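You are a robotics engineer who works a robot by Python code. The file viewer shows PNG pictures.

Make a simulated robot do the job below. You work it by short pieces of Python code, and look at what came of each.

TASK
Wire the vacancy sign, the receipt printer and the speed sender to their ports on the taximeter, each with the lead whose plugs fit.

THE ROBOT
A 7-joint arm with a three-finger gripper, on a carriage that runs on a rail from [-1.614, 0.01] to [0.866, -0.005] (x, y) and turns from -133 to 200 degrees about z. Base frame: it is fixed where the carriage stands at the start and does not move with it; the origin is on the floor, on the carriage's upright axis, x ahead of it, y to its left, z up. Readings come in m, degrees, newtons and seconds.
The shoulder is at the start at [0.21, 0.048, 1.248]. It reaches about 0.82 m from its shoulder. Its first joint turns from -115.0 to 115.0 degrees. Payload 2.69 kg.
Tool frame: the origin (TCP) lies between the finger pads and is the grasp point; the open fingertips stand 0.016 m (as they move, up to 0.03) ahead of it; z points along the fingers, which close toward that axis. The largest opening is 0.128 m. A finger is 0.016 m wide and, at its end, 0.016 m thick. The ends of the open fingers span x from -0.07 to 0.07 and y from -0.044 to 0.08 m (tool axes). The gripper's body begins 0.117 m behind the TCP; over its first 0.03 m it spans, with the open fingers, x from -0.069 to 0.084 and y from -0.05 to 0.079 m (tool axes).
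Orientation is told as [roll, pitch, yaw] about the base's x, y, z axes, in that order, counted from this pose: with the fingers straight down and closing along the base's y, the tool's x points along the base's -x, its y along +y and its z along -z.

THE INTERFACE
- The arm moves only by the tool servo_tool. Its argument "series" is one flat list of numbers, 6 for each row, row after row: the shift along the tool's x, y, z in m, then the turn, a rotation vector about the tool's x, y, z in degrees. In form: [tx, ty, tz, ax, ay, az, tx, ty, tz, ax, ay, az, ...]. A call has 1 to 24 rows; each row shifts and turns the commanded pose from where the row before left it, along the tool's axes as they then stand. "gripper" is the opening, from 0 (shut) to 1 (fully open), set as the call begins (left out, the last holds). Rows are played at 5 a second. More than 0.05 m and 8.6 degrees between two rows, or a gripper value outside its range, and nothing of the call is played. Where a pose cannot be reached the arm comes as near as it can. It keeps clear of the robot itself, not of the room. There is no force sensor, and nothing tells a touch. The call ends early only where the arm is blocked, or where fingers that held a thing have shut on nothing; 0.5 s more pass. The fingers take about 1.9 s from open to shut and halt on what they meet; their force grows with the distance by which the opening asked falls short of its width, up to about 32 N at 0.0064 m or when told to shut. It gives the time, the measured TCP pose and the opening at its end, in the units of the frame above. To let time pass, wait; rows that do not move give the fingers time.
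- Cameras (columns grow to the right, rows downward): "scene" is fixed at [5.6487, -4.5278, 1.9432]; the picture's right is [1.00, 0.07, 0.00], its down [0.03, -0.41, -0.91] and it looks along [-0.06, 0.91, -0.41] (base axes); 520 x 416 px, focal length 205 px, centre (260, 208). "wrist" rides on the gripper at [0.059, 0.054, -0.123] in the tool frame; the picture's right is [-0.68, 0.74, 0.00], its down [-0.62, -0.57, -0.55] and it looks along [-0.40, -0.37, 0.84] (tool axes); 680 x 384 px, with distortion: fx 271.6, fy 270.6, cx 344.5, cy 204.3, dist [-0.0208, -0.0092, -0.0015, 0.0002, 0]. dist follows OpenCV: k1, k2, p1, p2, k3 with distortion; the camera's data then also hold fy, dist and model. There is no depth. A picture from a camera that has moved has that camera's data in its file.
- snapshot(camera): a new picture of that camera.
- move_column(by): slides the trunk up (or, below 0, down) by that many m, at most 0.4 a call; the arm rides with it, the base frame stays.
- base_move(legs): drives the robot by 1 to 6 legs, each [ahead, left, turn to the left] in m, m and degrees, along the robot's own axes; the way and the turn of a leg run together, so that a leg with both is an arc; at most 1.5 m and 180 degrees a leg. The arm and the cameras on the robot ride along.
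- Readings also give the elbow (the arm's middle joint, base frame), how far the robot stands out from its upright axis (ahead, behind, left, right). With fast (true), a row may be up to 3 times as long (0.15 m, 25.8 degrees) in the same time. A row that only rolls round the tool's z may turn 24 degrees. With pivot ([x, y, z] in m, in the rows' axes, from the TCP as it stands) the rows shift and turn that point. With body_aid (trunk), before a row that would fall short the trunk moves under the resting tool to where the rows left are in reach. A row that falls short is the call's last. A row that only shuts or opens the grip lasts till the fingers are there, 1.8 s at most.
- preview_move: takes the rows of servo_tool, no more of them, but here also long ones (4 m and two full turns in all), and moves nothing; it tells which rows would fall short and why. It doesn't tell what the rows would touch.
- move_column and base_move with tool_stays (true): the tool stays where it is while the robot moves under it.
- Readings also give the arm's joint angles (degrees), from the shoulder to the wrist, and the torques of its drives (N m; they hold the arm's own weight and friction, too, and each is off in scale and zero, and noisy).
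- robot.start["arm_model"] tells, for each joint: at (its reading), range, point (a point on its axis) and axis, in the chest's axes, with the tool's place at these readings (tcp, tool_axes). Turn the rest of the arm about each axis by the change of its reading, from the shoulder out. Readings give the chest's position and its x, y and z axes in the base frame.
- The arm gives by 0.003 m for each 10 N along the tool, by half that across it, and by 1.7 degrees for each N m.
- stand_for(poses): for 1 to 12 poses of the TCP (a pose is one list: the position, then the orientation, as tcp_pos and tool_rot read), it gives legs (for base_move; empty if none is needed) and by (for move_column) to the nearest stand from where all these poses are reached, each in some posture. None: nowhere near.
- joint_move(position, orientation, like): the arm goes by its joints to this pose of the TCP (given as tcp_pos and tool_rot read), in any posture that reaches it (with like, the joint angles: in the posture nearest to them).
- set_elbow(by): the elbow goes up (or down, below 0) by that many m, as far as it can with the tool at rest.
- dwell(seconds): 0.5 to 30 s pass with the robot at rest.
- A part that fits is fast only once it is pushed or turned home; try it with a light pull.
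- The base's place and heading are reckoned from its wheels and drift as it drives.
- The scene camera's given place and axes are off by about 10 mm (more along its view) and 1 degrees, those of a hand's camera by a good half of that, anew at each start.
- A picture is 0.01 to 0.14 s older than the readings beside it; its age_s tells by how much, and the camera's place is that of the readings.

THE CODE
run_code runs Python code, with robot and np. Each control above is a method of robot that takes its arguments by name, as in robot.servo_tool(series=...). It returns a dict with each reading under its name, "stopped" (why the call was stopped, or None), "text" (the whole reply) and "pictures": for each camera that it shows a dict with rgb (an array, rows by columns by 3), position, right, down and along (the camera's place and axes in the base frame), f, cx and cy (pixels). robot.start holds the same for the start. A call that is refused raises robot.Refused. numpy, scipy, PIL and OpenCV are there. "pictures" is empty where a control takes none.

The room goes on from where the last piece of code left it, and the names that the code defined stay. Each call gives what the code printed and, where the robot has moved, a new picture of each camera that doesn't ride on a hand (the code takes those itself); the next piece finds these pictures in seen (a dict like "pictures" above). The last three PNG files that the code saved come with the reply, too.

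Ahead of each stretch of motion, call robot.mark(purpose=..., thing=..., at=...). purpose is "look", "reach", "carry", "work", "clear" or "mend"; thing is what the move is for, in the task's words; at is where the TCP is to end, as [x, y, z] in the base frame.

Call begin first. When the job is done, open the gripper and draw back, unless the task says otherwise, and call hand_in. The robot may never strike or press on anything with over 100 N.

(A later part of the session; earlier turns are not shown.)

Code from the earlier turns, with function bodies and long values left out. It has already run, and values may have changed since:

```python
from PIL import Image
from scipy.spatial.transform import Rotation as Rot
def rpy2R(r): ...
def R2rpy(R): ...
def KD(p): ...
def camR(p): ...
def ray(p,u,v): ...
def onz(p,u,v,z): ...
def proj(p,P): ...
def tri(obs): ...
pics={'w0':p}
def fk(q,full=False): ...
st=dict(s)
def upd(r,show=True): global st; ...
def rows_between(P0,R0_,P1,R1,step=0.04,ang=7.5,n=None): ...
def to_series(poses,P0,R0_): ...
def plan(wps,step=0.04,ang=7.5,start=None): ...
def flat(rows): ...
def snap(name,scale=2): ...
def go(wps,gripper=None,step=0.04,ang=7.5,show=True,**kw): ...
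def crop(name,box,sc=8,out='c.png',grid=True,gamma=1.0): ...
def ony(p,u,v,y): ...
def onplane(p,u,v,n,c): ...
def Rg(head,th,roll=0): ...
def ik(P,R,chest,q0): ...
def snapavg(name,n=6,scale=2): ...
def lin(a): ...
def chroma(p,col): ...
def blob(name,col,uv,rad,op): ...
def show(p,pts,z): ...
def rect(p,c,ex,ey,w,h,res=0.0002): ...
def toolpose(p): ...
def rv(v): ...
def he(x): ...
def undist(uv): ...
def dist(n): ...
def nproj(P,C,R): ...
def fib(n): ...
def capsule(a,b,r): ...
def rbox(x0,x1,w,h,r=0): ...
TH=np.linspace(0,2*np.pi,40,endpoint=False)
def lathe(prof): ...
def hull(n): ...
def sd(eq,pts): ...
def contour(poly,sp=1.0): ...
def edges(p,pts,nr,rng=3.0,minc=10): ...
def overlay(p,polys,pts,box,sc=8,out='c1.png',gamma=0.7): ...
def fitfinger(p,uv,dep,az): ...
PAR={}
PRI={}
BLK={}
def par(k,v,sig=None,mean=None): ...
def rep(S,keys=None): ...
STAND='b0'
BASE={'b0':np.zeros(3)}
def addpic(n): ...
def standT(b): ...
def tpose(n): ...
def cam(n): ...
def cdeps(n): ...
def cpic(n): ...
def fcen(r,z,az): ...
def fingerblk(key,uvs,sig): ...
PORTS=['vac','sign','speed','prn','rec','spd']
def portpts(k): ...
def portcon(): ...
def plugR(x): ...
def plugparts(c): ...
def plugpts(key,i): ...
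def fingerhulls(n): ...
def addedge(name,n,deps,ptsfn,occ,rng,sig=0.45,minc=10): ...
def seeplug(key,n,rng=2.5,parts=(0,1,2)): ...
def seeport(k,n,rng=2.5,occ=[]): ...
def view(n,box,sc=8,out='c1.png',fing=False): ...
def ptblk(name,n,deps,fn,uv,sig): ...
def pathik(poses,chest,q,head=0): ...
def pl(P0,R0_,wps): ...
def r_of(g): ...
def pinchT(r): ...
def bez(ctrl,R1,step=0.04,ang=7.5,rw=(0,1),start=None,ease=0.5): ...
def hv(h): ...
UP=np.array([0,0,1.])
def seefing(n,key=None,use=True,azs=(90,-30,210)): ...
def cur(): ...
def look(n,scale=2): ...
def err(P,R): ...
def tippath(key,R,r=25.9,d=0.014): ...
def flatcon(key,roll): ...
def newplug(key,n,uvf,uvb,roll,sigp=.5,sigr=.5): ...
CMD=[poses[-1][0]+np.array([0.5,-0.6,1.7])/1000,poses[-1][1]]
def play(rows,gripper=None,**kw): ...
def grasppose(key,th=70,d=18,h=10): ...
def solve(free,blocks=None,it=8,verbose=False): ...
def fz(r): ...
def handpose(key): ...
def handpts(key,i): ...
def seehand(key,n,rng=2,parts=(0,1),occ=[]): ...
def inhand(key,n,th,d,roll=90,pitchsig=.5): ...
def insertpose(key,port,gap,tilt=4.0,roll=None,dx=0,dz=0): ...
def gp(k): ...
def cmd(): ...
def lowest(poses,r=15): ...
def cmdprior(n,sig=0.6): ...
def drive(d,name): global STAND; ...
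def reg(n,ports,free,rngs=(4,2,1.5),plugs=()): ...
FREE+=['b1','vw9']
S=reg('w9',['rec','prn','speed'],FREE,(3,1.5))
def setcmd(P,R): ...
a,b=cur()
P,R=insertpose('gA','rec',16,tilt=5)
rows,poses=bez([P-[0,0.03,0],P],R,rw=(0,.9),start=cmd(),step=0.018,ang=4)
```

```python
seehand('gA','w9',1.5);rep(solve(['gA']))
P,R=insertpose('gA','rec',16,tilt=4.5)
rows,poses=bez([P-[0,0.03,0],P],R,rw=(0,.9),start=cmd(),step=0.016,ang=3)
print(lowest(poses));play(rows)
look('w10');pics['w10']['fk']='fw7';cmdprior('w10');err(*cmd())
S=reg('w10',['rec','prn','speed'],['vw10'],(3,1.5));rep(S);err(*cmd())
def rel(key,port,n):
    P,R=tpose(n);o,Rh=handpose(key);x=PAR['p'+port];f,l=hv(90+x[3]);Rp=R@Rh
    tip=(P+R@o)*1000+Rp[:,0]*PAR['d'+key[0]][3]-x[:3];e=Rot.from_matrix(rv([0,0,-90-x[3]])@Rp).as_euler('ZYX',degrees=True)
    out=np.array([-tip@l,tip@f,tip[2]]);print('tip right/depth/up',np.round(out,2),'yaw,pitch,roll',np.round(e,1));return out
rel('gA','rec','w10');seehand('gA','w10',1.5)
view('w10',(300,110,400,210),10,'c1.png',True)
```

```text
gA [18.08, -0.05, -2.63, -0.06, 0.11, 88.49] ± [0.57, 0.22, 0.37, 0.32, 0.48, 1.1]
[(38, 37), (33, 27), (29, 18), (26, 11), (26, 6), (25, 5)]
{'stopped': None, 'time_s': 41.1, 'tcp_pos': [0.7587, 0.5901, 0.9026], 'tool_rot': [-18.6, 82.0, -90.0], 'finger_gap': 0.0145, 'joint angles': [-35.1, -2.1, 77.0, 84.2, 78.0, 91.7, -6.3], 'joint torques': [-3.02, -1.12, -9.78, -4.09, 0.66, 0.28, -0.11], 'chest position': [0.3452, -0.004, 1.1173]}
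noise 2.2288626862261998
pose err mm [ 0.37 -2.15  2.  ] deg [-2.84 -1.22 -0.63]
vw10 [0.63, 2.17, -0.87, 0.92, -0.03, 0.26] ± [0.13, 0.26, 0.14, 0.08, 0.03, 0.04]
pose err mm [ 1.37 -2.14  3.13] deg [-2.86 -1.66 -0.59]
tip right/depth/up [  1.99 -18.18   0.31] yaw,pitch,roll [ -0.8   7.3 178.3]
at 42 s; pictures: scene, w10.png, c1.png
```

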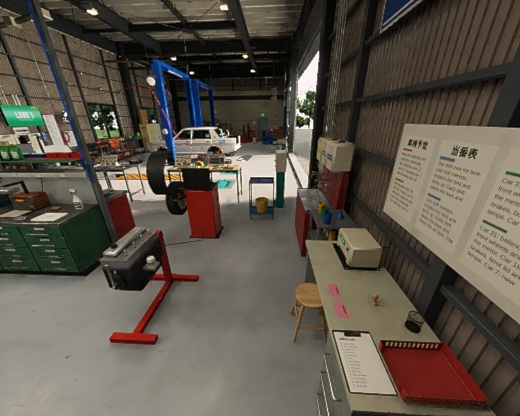

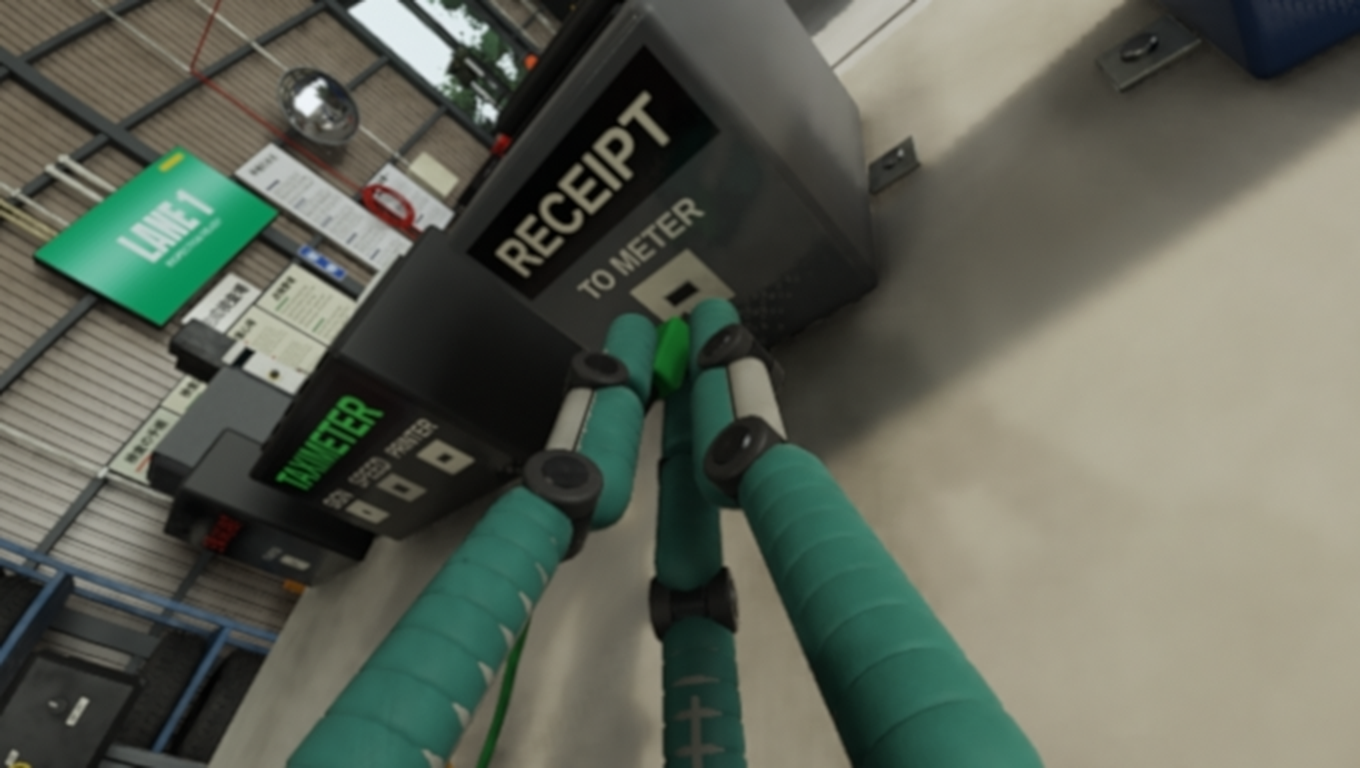

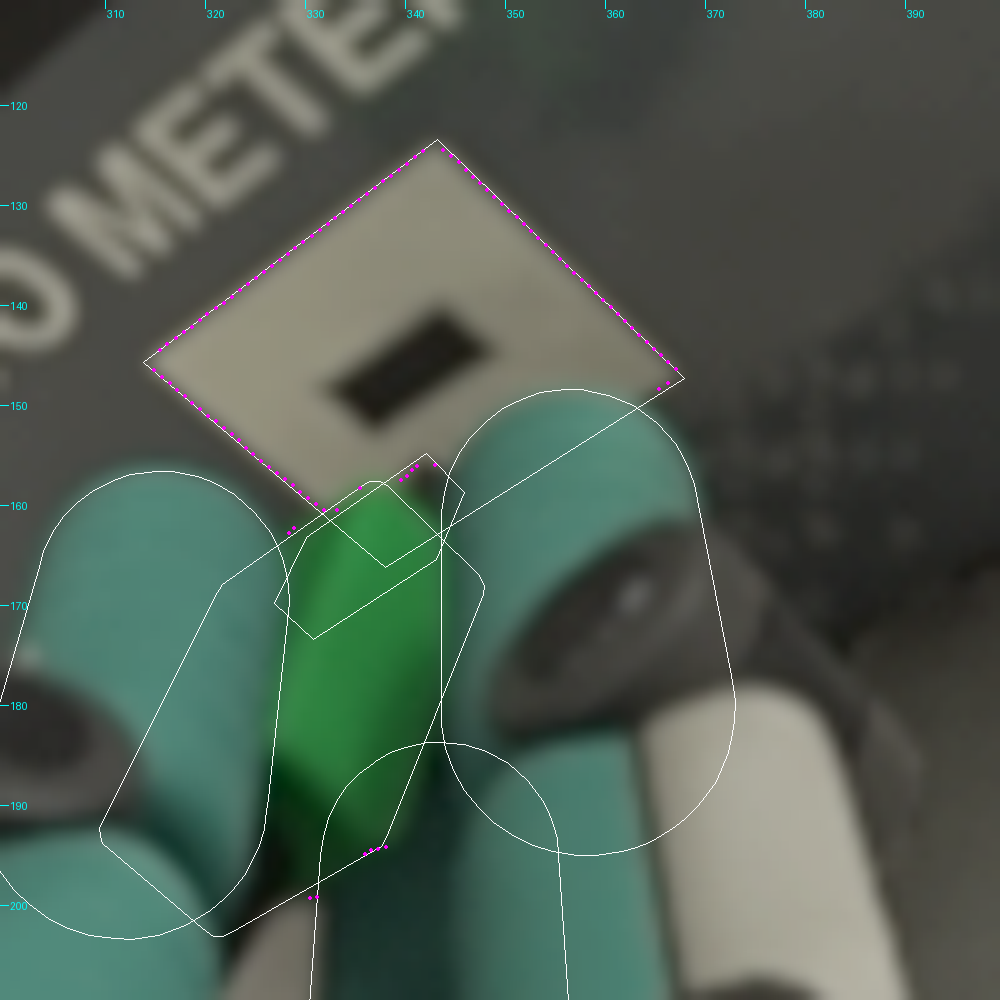

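```python
par('vw10',np.zeros(6),[.6,.6,.6,.1,.1,.1]);S=reg('w10',['rec','prn','speed'],['vw10'],(3,1.5));rep(S);rel('gA','rec','w10')
Pm,Rm=tpose('w10');print('down in tool',Rm.T@-UP)
for z in (-.117,-.147,-.18,-.21,-.28): print(z,round((Pm+Rm@[0,0,z])[2]-.8498,4))
def jac(q,pt):
    J=[]
    for i in range(7):
        d=np.array(q,float);d[i]+=0.01;a,b=fk(d);a0,b0=fk(q);J.append(((a+b@pt)-(a0+b0@pt))/np.radians(.01))
    return np.array(J)
dt=np.array(st['joint torques'])-np.array([-0.6,0.35,-15.9,-5.0,0.4,1.85,-0.15])
for z in (-.117,-.147,-.18,-.21):
    J=jac(st['joint angles'],np.array([-.069,-.02,z]));sg=np.array([.5,.3,.7,.6,.2,.15,.08]);F=np.linalg.lstsq(J/sg[:,None],-dt/sg,rcond=None);print(z,F[0].round(1),F[1])
par('hg',[13.5,5.5],3);par('hy',[13.2,9.3],3);par('hr',[6,6],3)
def holepts(k):
    c={'vac':'r','sign':'r','speed':'y','spd':'y','prn':'g','rec':'g'}[k];x=PAR['p'+k];w,h=PAR['h'+c]/2
    q=np.array([[-w,0,-h],[w,0,-h],[w,0,h],[-w,0,h]]) if c!='r' else np.c_[w*np.cos(TH),0*TH,h*np.sin(TH)]
    return (q@rv([0,0,x[3]]).T+x[:3])/1000
for k,n,c in (('rec','w9','g'),('speed','w8','y'),('sign','w8','r'),('sign','w6','r')): addedge(f'h{k}|{n}',n,['h'+c],lambda k=k:holepts(k),[],1.5)
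rep(solve(['hg','hy','hr']))
for k in [k for k in BLK if k[0]=='h']: del BLK[k]
for t in (7,8,8.5,9,10):
    P,R=insertpose('gA','rec',0,tilt=t);print(t,[round(((P+R@[-.069,-.02,z])[2]-(Pm+Rm@[-.069,-.02,z])[2])*1000,1) for z in (-.117,-.147,-.18)])
```

```text
vw10 [1.39, 0.6, 0.78, 0.02, -0.13, 0.01] ± [0.15, 0.31, 0.16, 0.09, 0.03, 0.05]
tip right/depth/up [  2.97 -19.77   1.2 ] yaw,pitch,roll [ -1.    8.2 178.2]
down in tool [-0.98981023  0.04344419  0.13560353]
-0.117 0.0688
-0.147 0.0728
-0.18 0.0773
-0.21 0.0814
-0.28 0.0909
-0.117 [ 2.  -3.7 12.3] [30.02694044]
-0.147 [ 2.3 -3.1 13.6] [31.30106786]
-0.18 [ 2.9 -2.4 15.2] [37.49910325]
-0.21 [ 3.4 -1.6 16.5] [52.24293657]
hg [13.43, 5.75] ± [0.29, 0.16]
hy [13.27, 9.28] ± [0.13, 0.11]
hr [6.59, 6.48] ± [0.22, 0.2]
7 [np.float64(-6.1), np.float64(-7.0), np.float64(-8.1)]
8 [np.float64(-3.1), np.float64(-3.6), np.float64(-4.0)]
8.5 [np.float64(-1.6), np.float64(-1.8), np.float64(-2.0)]
9 [np.float64(-0.1), np.float64(-0.1), np.float64(-0.0)]
10 [np.float64(2.9), np.float64(3.4), np.float64(4.0)]
at 42 s; pictures: none, as the robot has not moved
```

```python
P,R=insertpose('gA','rec',5,tilt=10.5)
P1,R1=insertpose('gA','rec',16,tilt=8,dz=1.5);P2,_=insertpose('gA','rec',14,tilt=10.5,dz=1);P3,_=insertpose('gA','rec',9,tilt=10.5,dz=0.3)
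play(to_series([(P1,R1),(P2,R),(P3,R),(P,R)],*cmd()))
def check(n,key,port,others=(),fk='fw7',box=(300,110,400,210)):
    look(n,0);pics[n]['fk']=fk;t,Rc=he(PAR['he']);occ=[(hull(nproj(handpts(key,i),t,Rc)),2.5) for i in (0,1)]
    for rng in (3,1.5):
        for k in (port,)+tuple(others): seeport(k,n,rng,occ)
        S=solve(['v'+n])
    rep(S);err(*cmd());o=rel(key,port,n);seehand(key,n,1.5)
    a=view(n,box,8,None,True);b=crop(n,box,8,None,gamma=.7);im=Image.new('RGB',(a.width*2,a.height));im.paste(a,(0,0));im.paste(b,(a.width,0));im.save('c1.png')
    for k in [k for k in BLK if k.startswith(f'{key}|{n}|')]: del BLK[k]
    return o
check('w11','gA','rec',('prn','speed'))
```

```text
{'stopped': None, 'time_s': 45.3, 'tcp_pos': [0.7586, 0.6047, 0.9032], 'tool_rot': [-28.0, 79.4, -98.4], 'finger_gap': 0.0145, 'joint angles': [-36.1, -2.2, 76.5, 81.0, 77.6, 88.7, 1.0], 'joint torques': [-0.94, 0.69, -17.17, -4.8, 1.03, 1.77, -0.06], 'chest position': [0.3464, -0.0018, 1.1165]}
noise 3.020385065589205
vw11 [1.0, 0.9, 0.36, 0.01, -0.14, -0.02] ± [0.21, 0.33, 0.18, 0.1, 0.03, 0.05]
pose err mm [ 1.11 -0.17  0.17] deg [-0.08 -0.1   0.24]
tip right/depth/up [ 0.94 -5.25  0.08] yaw,pitch,roll [  0.2  10.6 179.9]
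at 46 s; pictures: scene, c1.png
```

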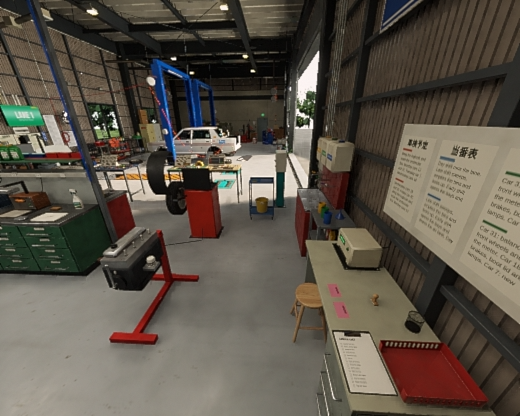

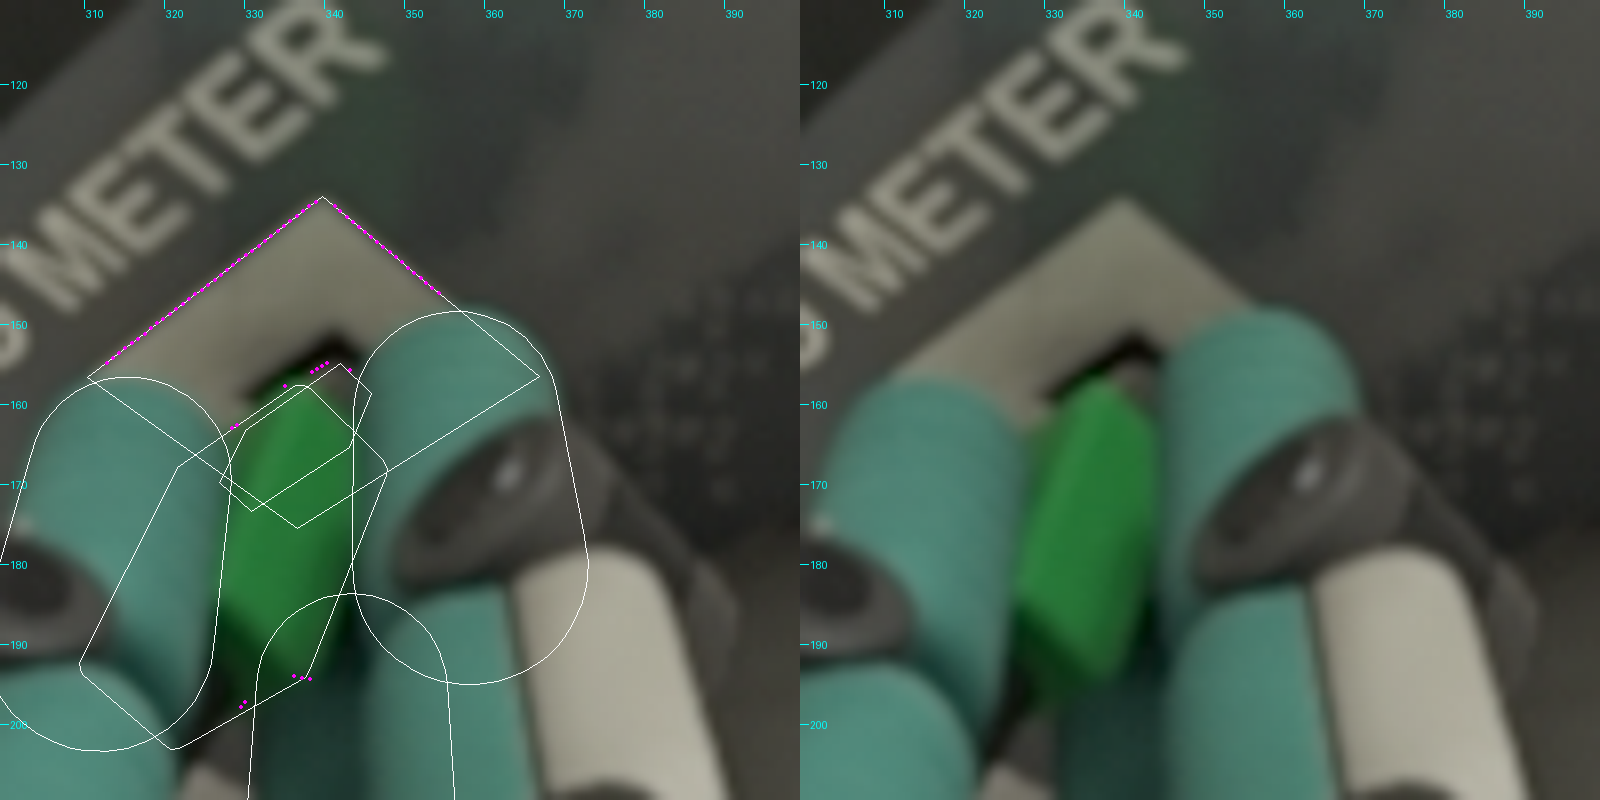

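```python
def nudge(port,steps,gripper=None):
    f,l=hv(90+PAR['p'+port][3]);P,R=cmd();poses=[]
    for s_ in steps: P=P+(-l*s_[0]+f*s_[1]+UP*s_[2])/1000;poses.append((P,R))
    return play(to_series(poses,*cmd()),gripper=gripper)
robot.mark(purpose='work',thing='green plug into the receipt printer port',at=[float(a) for a in insertpose('gA','rec',-8,tilt=10.5)[0]])
nudge('rec',[(-0.9,3,0),(0,2.5,0),(0,2,-0.2),(0,2,-0.3)])
check('w12','gA','rec',('prn','speed'))
```

```text
{'stopped': None, 'time_s': 47.5, 'tcp_pos': [0.7579, 0.611, 0.9037], 'tool_rot': [-28.5, 79.6, -98.8], 'finger_gap': 0.0145, 'joint angles': [-36.7, -2.3, 77.3, 79.1, 77.9, 88.1, 2.5], 'joint torques': [-3.05, -0.44, -16.72, -6.12, 1.73, 1.53, -0.09], 'chest position': [0.3455, -0.0026, 1.1162]}
noise 2.342823898339451
vw12 [0.63, 0.31, 0.18, -0.01, -0.11, 0.04] ± [0.22, 0.33, 0.18, 0.1, 0.03, 0.05]
pose err mm [ 1.2  -3.75  0.74] deg [ 0.06 -0.04  0.34]
tip right/depth/up [0.05 0.66 0.27] yaw,pitch,roll [  0.3  10.4 180. ]
at 49 s; pictures: scene, c1.png
```

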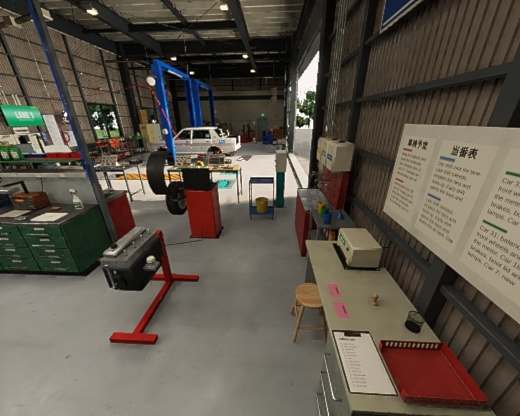

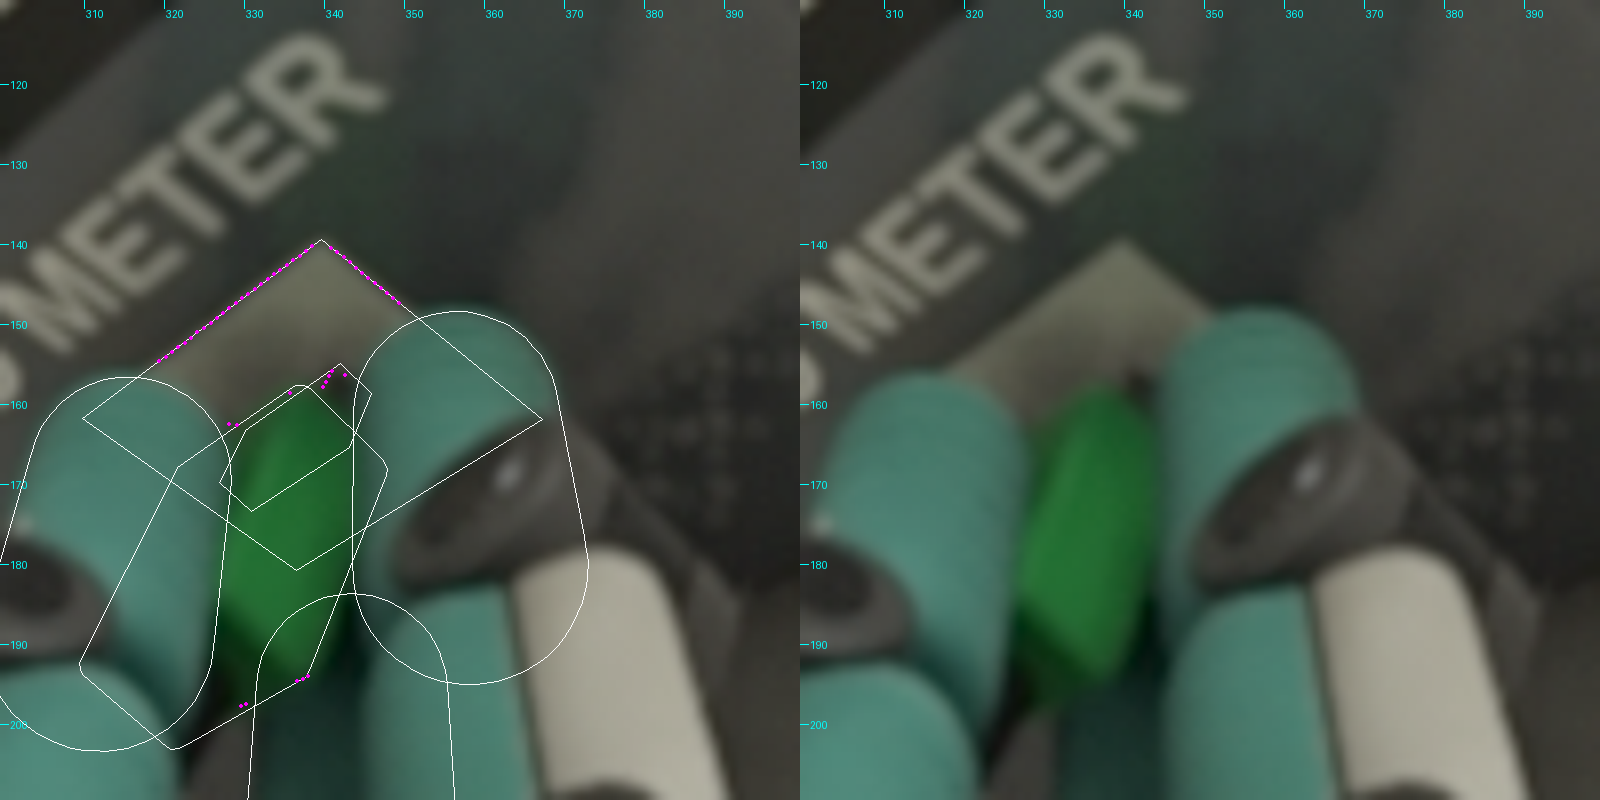

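```python
nudge('rec',[(0,2.5,-0.4),(0,2.5,-0.4)])
check('w13','gA','rec',('prn','speed'))
```

```text
{'stopped': None, 'time_s': 51.3, 'tcp_pos': [0.7581, 0.6141, 0.903], 'tool_rot': [-28.8, 79.5, -98.7], 'finger_gap': 0.0145, 'joint angles': [-36.8, -2.3, 77.7, 77.6, 77.5, 87.8, 3.8], 'joint torques': [-4.78, -1.11, -17.3, -7.1, 2.64, 1.72, -0.14], 'chest position': [0.3465, -0.004, 1.117]}
noise 2.998662361883385
vw13 [0.75, 0.38, 0.08, -0.01, -0.16, 0.01] ± [0.23, 0.33, 0.18, 0.1, 0.03, 0.05]
pose err mm [ 1.55 -6.11  1.34] deg [-0.03  0.    0.69]
tip right/depth/up [0.13 3.17 0.01] yaw,pitch,roll [   0.7   10.5 -180. ]
at 52 s; pictures: scene, c1.png
```

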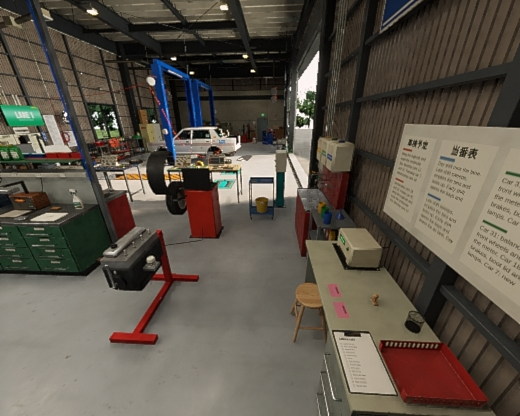

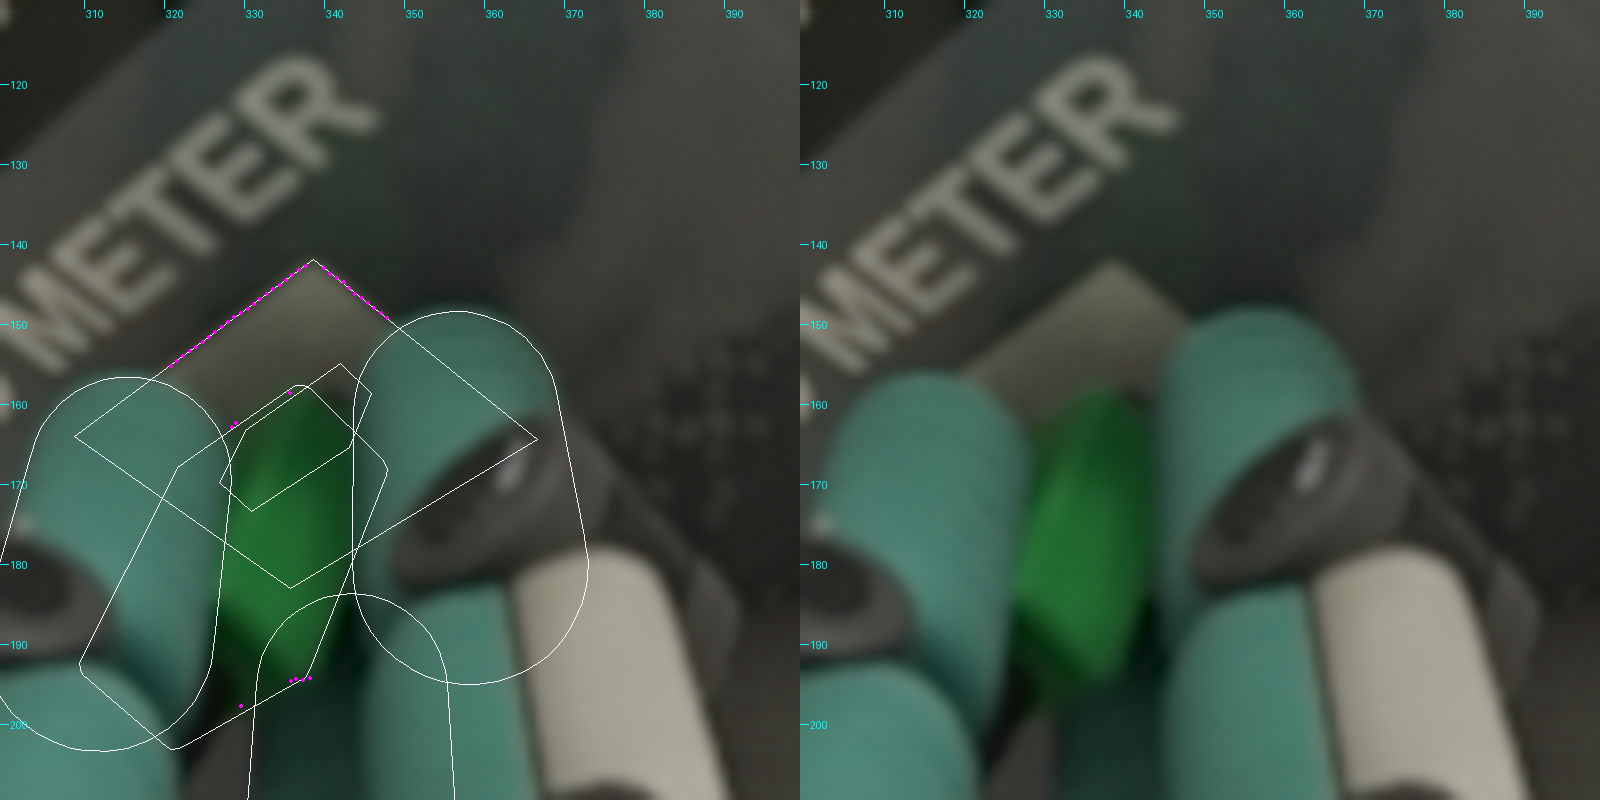

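```python
nudge('rec',[(0,3,-0.7),(-0.2,3,-0.7),(-0.2,3,-0.7)])
check('w14','gA','rec',('prn','speed'))
```

```text
{'stopped': None, 'time_s': 55.2, 'tcp_pos': [0.7588, 0.6171, 0.9024], 'tool_rot': [-29.5, 79.8, -99.2], 'finger_gap': 0.0145, 'joint angles': [-37.1, -2.3, 79.1, 74.8, 77.2, 87.7, 5.3], 'joint torques': [-7.31, -2.96, -18.01, -8.83, 4.06, 1.18, -0.16], 'chest position': [0.3456, -0.0067, 1.1174]}
noise 2.643288665791248
vw14 [0.61, 0.45, 0.26, 0.0, -0.12, 0.01] ± [0.24, 0.32, 0.18, 0.1, 0.03, 0.05]
pose err mm [  2.47 -12.18   2.41] deg [0.27 0.12 0.97]
tip right/depth/up [ 0.43  6.06 -0.74] yaw,pitch,roll [   1.    10.2 -179.9]
at 56 s; pictures: scene, c1.png
```

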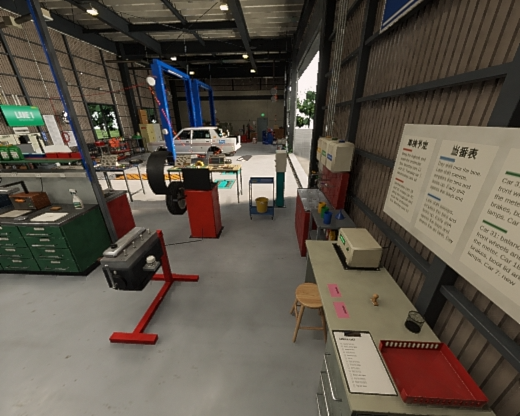

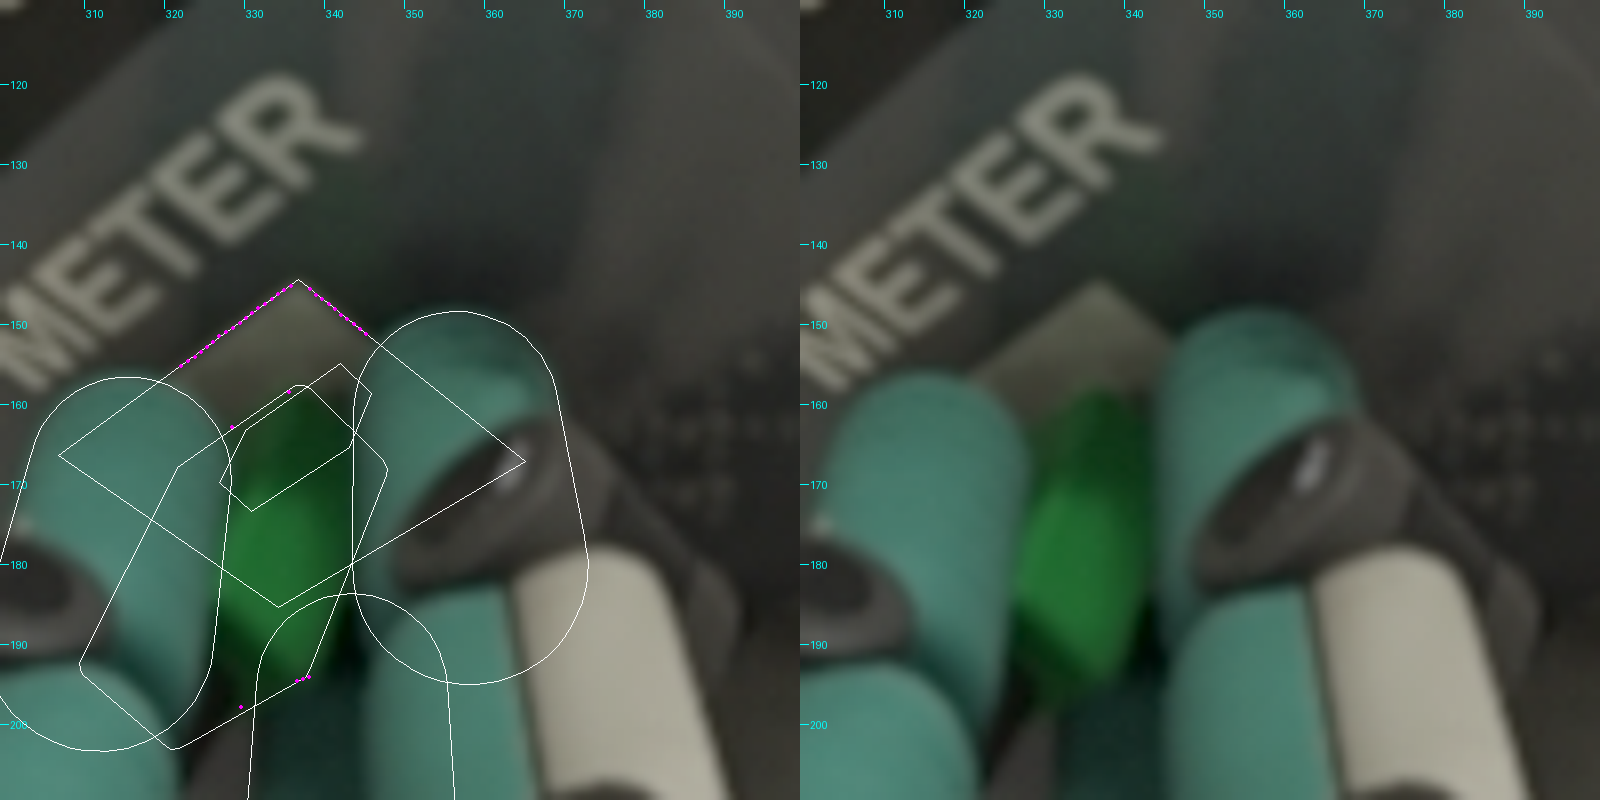

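```python
TQ0=np.array([-0.8,0.5,-17.2,-4.9,0.9,1.8,-0.08])
def force(tq=None,pt=(0,0,0.05)):
    dt=np.array(tq or st['joint torques'])-TQ0;J=jac(st['joint angles'],np.array(pt,float));sg=np.array([.4,.3,.6,.5,.2,.15,.08])
    F=np.linalg.lstsq(J/sg[:,None],dt/sg,rcond=None);print('force by hand',F[0].round(1),np.round(F[1],1));return F[0]
force([-3.05, -0.44, -16.72, -6.12, 1.73, 1.53, -0.09]);force([-4.78, -1.11, -17.3, -7.1, 2.64, 1.72, -0.14]);force()
P,R=cur();print('body clearance',((P+R@[-.069,-.02,-.117])[2]-(Pm+Rm@[-.069,-.02,-.117])[2])*1000)
print([np.round(((P+R@fcen(*PAR['fw7'],a))[1]*1000+7.85-PAR['prec'][1]),1) for a in (90,-30,210)])
```

```text
force by hand [ 0.9  7.8 -2.2] [2.4]
force by hand [ 1.7 13.9 -2.5] [5.9]
force by hand [ 3.4 26.  -5.9] [3.3]
body clearance 2.756280404916156
[np.float64(-4.0), np.float64(-9.4), np.float64(-14.0)]
at 56 s; pictures: none, as the robot has not moved
```

```python
nudge('rec',[(-0.3,2,-0.8),(-0.3,2,-0.8)])
check('w15','gA','rec',('prn','speed'));force()
```

```text
{'stopped': None, 'time_s': 58.8, 'tcp_pos': [0.7591, 0.6176, 0.9019], 'tool_rot': [-30.2, 79.9, -99.7], 'finger_gap': 0.0145, 'joint angles': [-37.0, -2.3, 79.7, 73.7, 76.9, 87.8, 5.8], 'joint torques': [-8.68, -3.68, -18.28, -9.54, 4.91, 0.83, -0.11], 'chest position': [0.3444, -0.0067, 1.1181]}
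noise 2.3765648355901368
vw15 [1.21, 0.42, -0.03, -0.01, -0.14, 0.04] ± [0.25, 0.32, 0.17, 0.1, 0.03, 0.05]
pose err mm [  3.28 -15.68   3.52] deg [0.42 0.21 1.15]
tip right/depth/up [ 0.51  6.51 -1.08] yaw,pitch,roll [   1.2   10.1 -179.8]
force by hand [ 4.7 32.5 -7.8] [2.]
at 60 s; pictures: scene, c1.png
```

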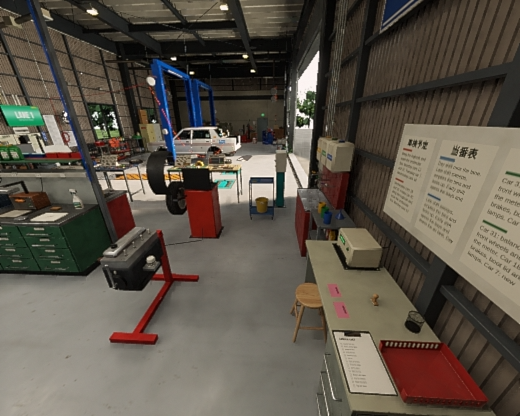

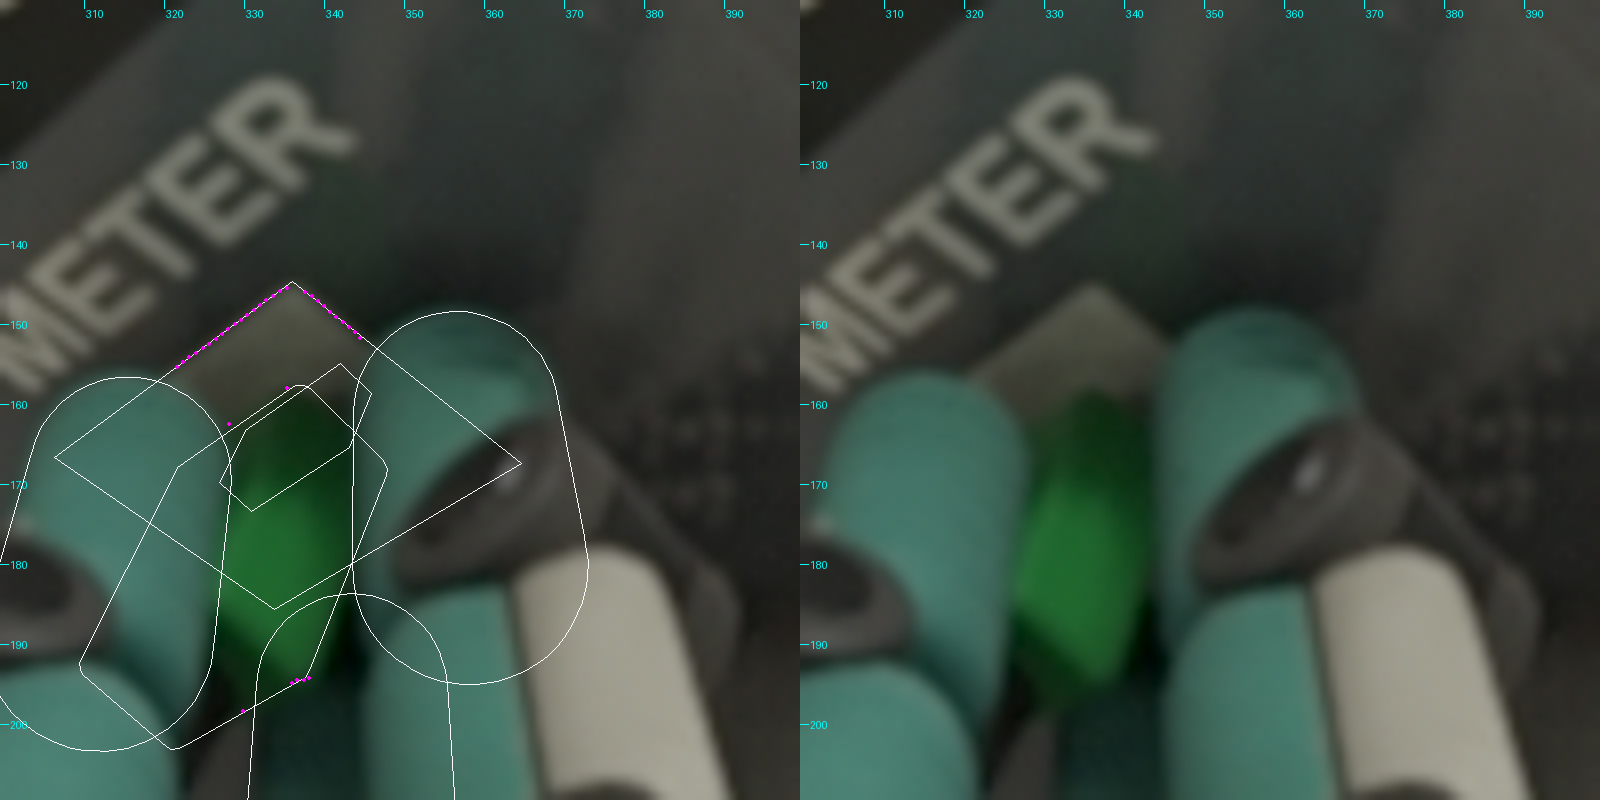

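```python
nudge('rec',[(1,-7,1.3),(1,-7,1.3),(0.4,-3.7,0.5)])
check('w16','gA','rec',('prn','speed'));force()
```

```text
{'stopped': None, 'time_s': 62.6, 'tcp_pos': [0.7586, 0.6175, 0.9009], 'tool_rot': [-28.7, 79.8, -99.2], 'finger_gap': 0.0145, 'joint angles': [-37.0, -2.3, 77.9, 77.9, 78.6, 88.0, 2.8], 'joint torques': [-0.61, 1.39, -16.1, -4.36, 0.56, 1.25, -0.2], 'chest position': [0.3459, -0.0021, 1.116]}
noise 1.4019077872812484
vw16 [1.23, 0.65, 0.47, 0.01, -0.11, 0.0] ± [0.24, 0.32, 0.17, 0.1, 0.03, 0.05]
pose err mm [-0.01  2.2   0.43] deg [ 0.28 -0.03  0.11]
tip right/depth/up [ 0.4   7.   -1.26] yaw,pitch,roll [1.00e-01 1.02e+01 1.80e+02]
force by hand [ 0.4 -1.3 -1.8] [5.7]
at 64 s; pictures: scene, c1.png
```

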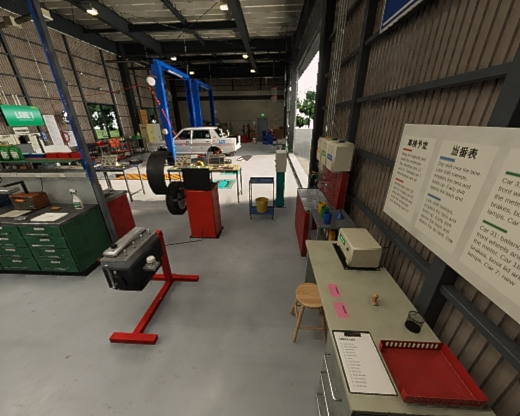

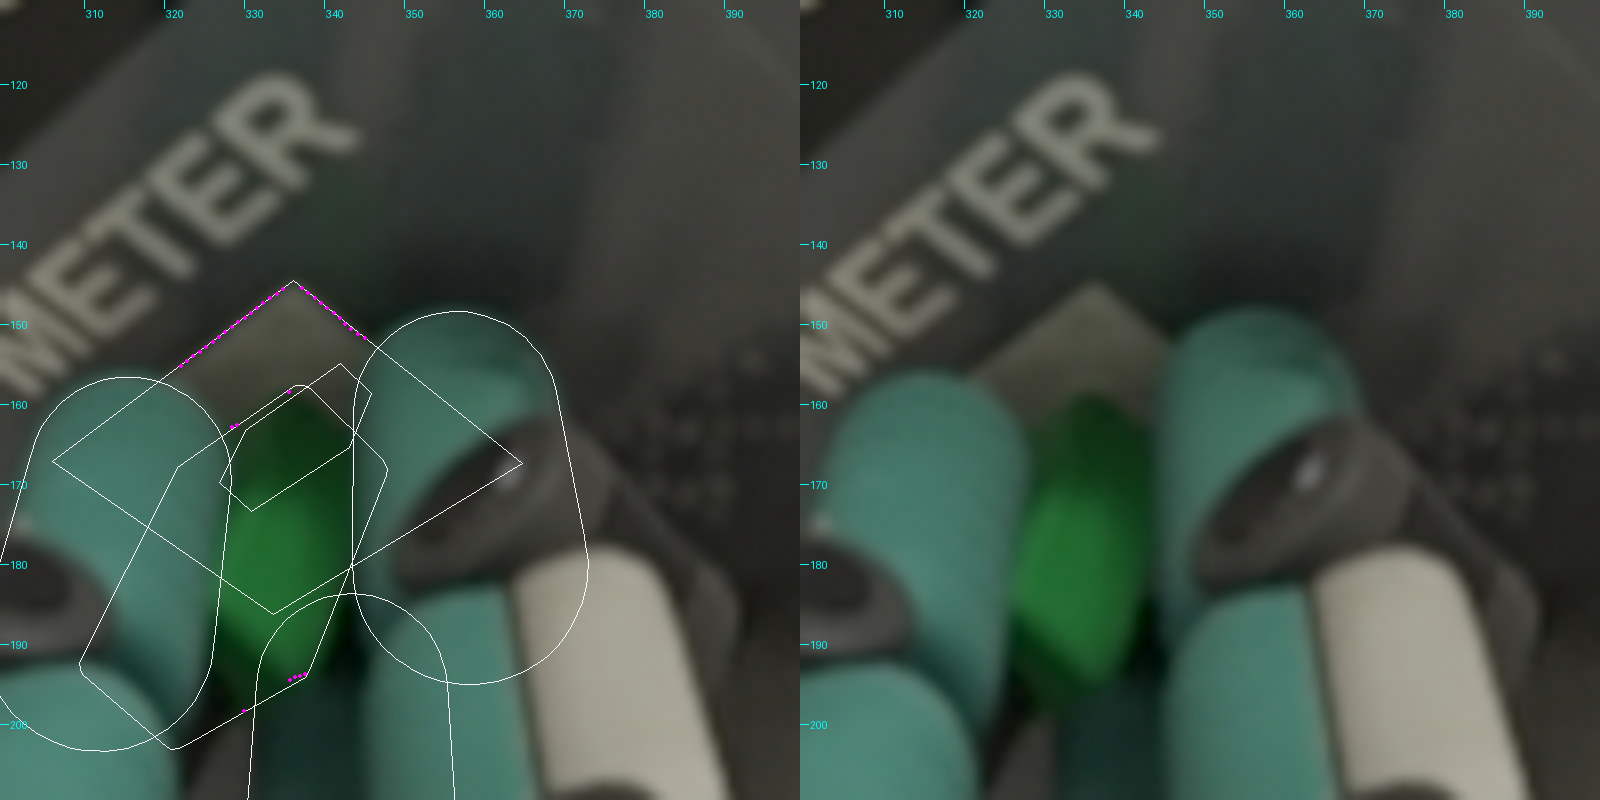

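```python
robot.mark(purpose='clear',thing='green plug in the receipt printer',at=[float(a) for a in cmd()[0]])
nudge('rec',[(0,-1,0)],gripper=0.24)
look('w17');fk_=seefing('w17',use=False)
crop('w17',(290,110,400,220),10,'c1.png',gamma=.6)
```

```text
{'stopped': None, 'time_s': 64.7, 'tcp_pos': [0.7594, 0.6155, 0.899], 'tool_rot': [-28.3, 79.4, -98.9], 'finger_gap': 0.0305, 'joint angles': [-36.9, -2.2, 77.7, 78.2, 78.4, 87.6, 3.1], 'joint torques': [-0.94, 0.83, -16.97, -6.01, 0.85, 1.8, -0.08], 'chest position': [0.3459, -0.0022, 1.116]}
noise 1.8158128561004925
90 [-0.06 -0.33] [366.51 151.87] 31 0.14
-30 [ 0.09 -0.35] [303.45 164.32] 36 0.5
210 [-0.34 -5.73] [345.49 196.36] 4 0.45
at 65 s; pictures: scene, w17.png, c1.png
```

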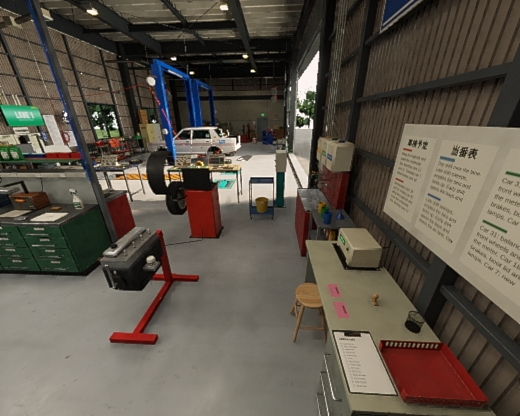

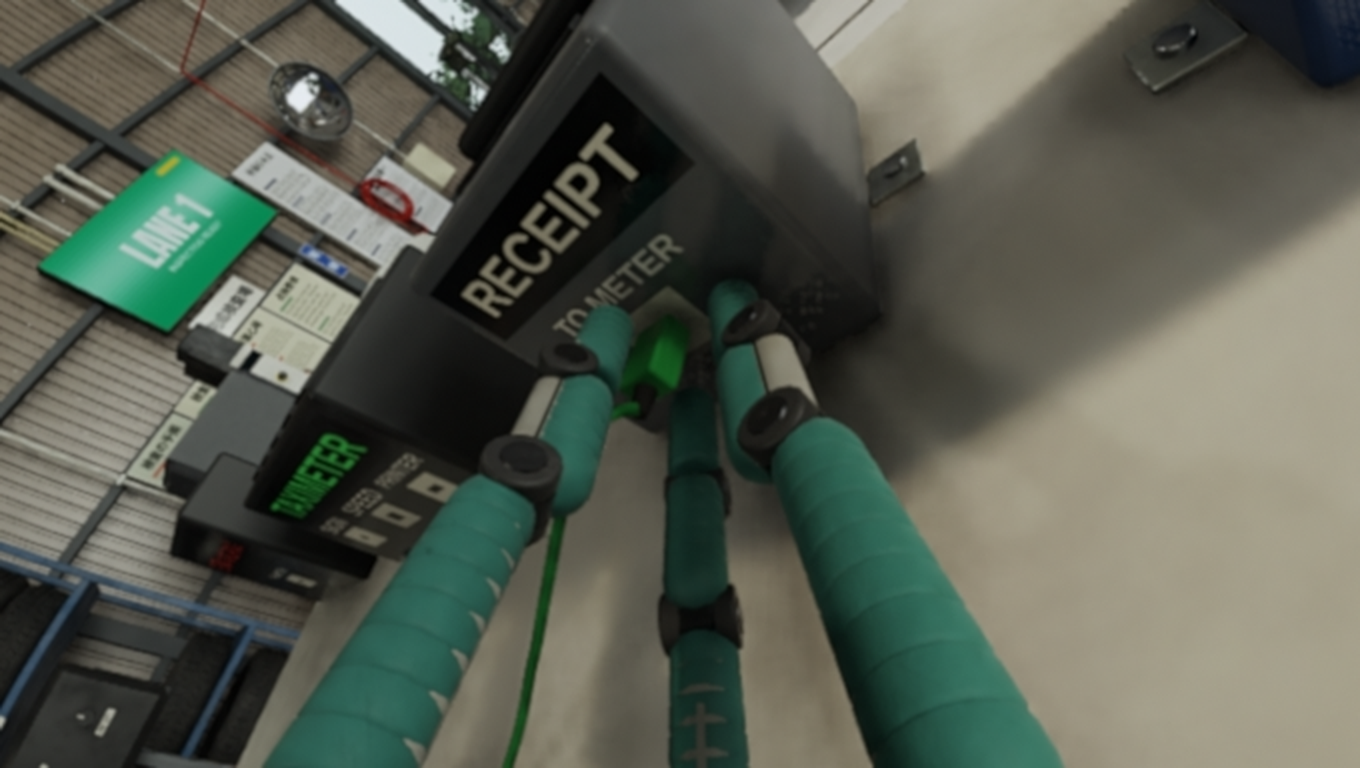

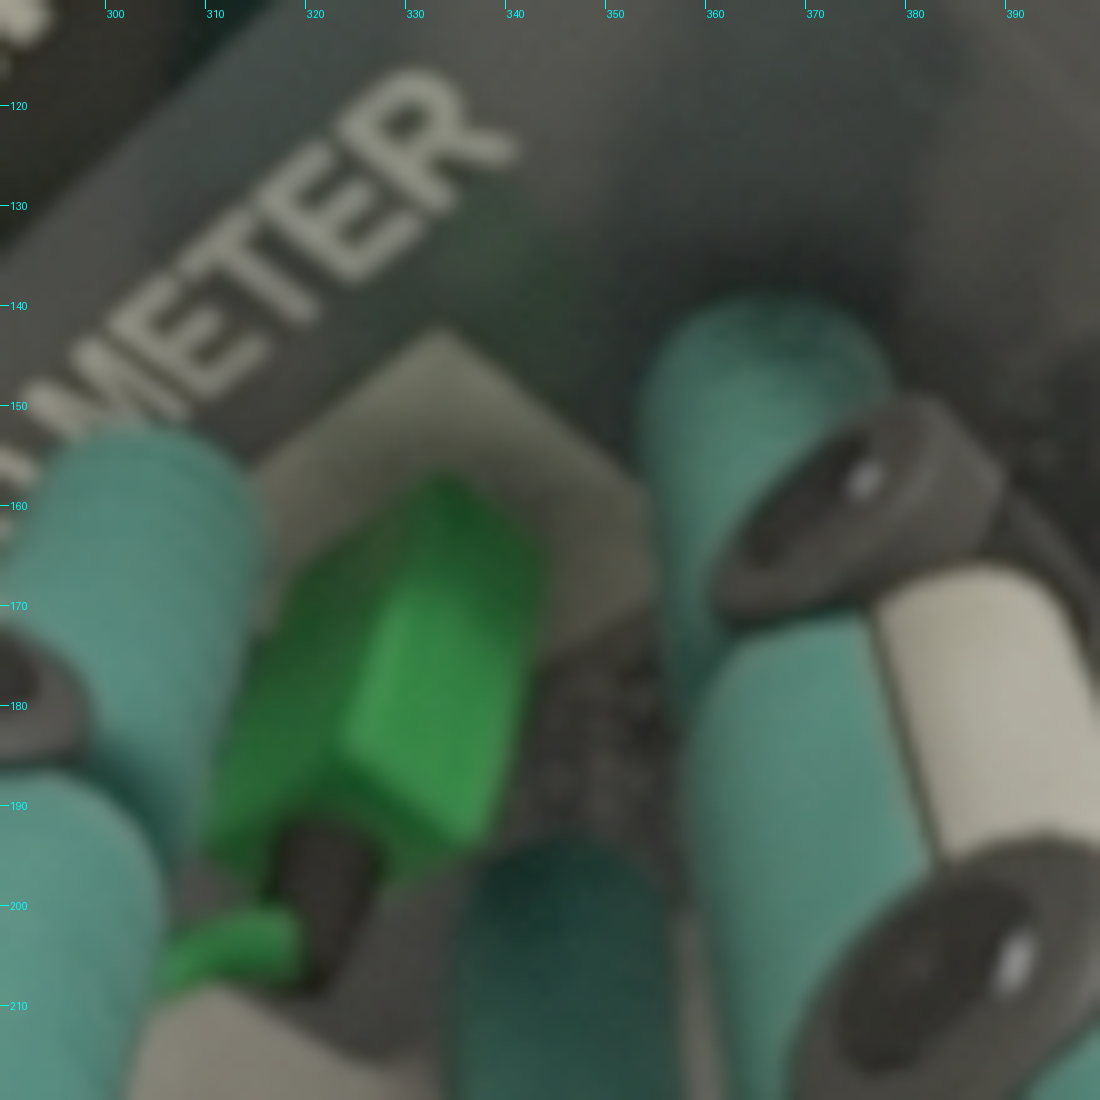

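```python
def seated(key,port,ns,others=(),roll=180,box=None,init=True,pitch=0):
    x=PAR['p'+port];f,l=hv(90+x[3])
    if init: par(key,[*(x[:3]-0.5*f),90+x[3],pitch,roll],[.25,3,.25,4,6,3])
    for rng in (3,2,1.5):
        for n in ns:
            C,R=cam(n);occ=[(hull(nproj(plugpts(key,i),C,R)),2.0) for i in (0,2)]
            for k in (port,)+tuple(others): seeport(k,n,rng,occ)
            seeplug(key,n,rng,parts=(0,2))
        S=solve([key]+['v'+n for n in ns])
    d=PAR[key][:3]-PAR['p'+port][:3];print(key,'shoulder gap %.2f ± %.2f'%(-d@f,S[key][1]),'right %.2f up %.2f'%(-d@l,d[2]),'yaw,pitch,roll',np.round(PAR[key][3:]-[90+x[3],0,0],1))
    c=dist(nproj(x[:3]/1000-0.012*f,*cam(ns[-1])))[0].astype(int);x0,y0=max(0,c[0]-45),max(0,c[1]-45)
    view(ns[-1],(x0,y0,min(680,x0+90),min(384,y0+90)),10,'c1.png')
seated('gS','rec',['w17'],('prn','speed'),pitch=4);err(*cmd())
```

```text
gS shoulder gap 0.88 ± 0.36 right -0.08 up 0.12 yaw,pitch,roll [ -0.8   4.5 179.8]
pose err mm [ 1.4   0.99 -0.78] deg [-0.12 -0.05  0.06]
at 65 s; pictures: c1.png
```

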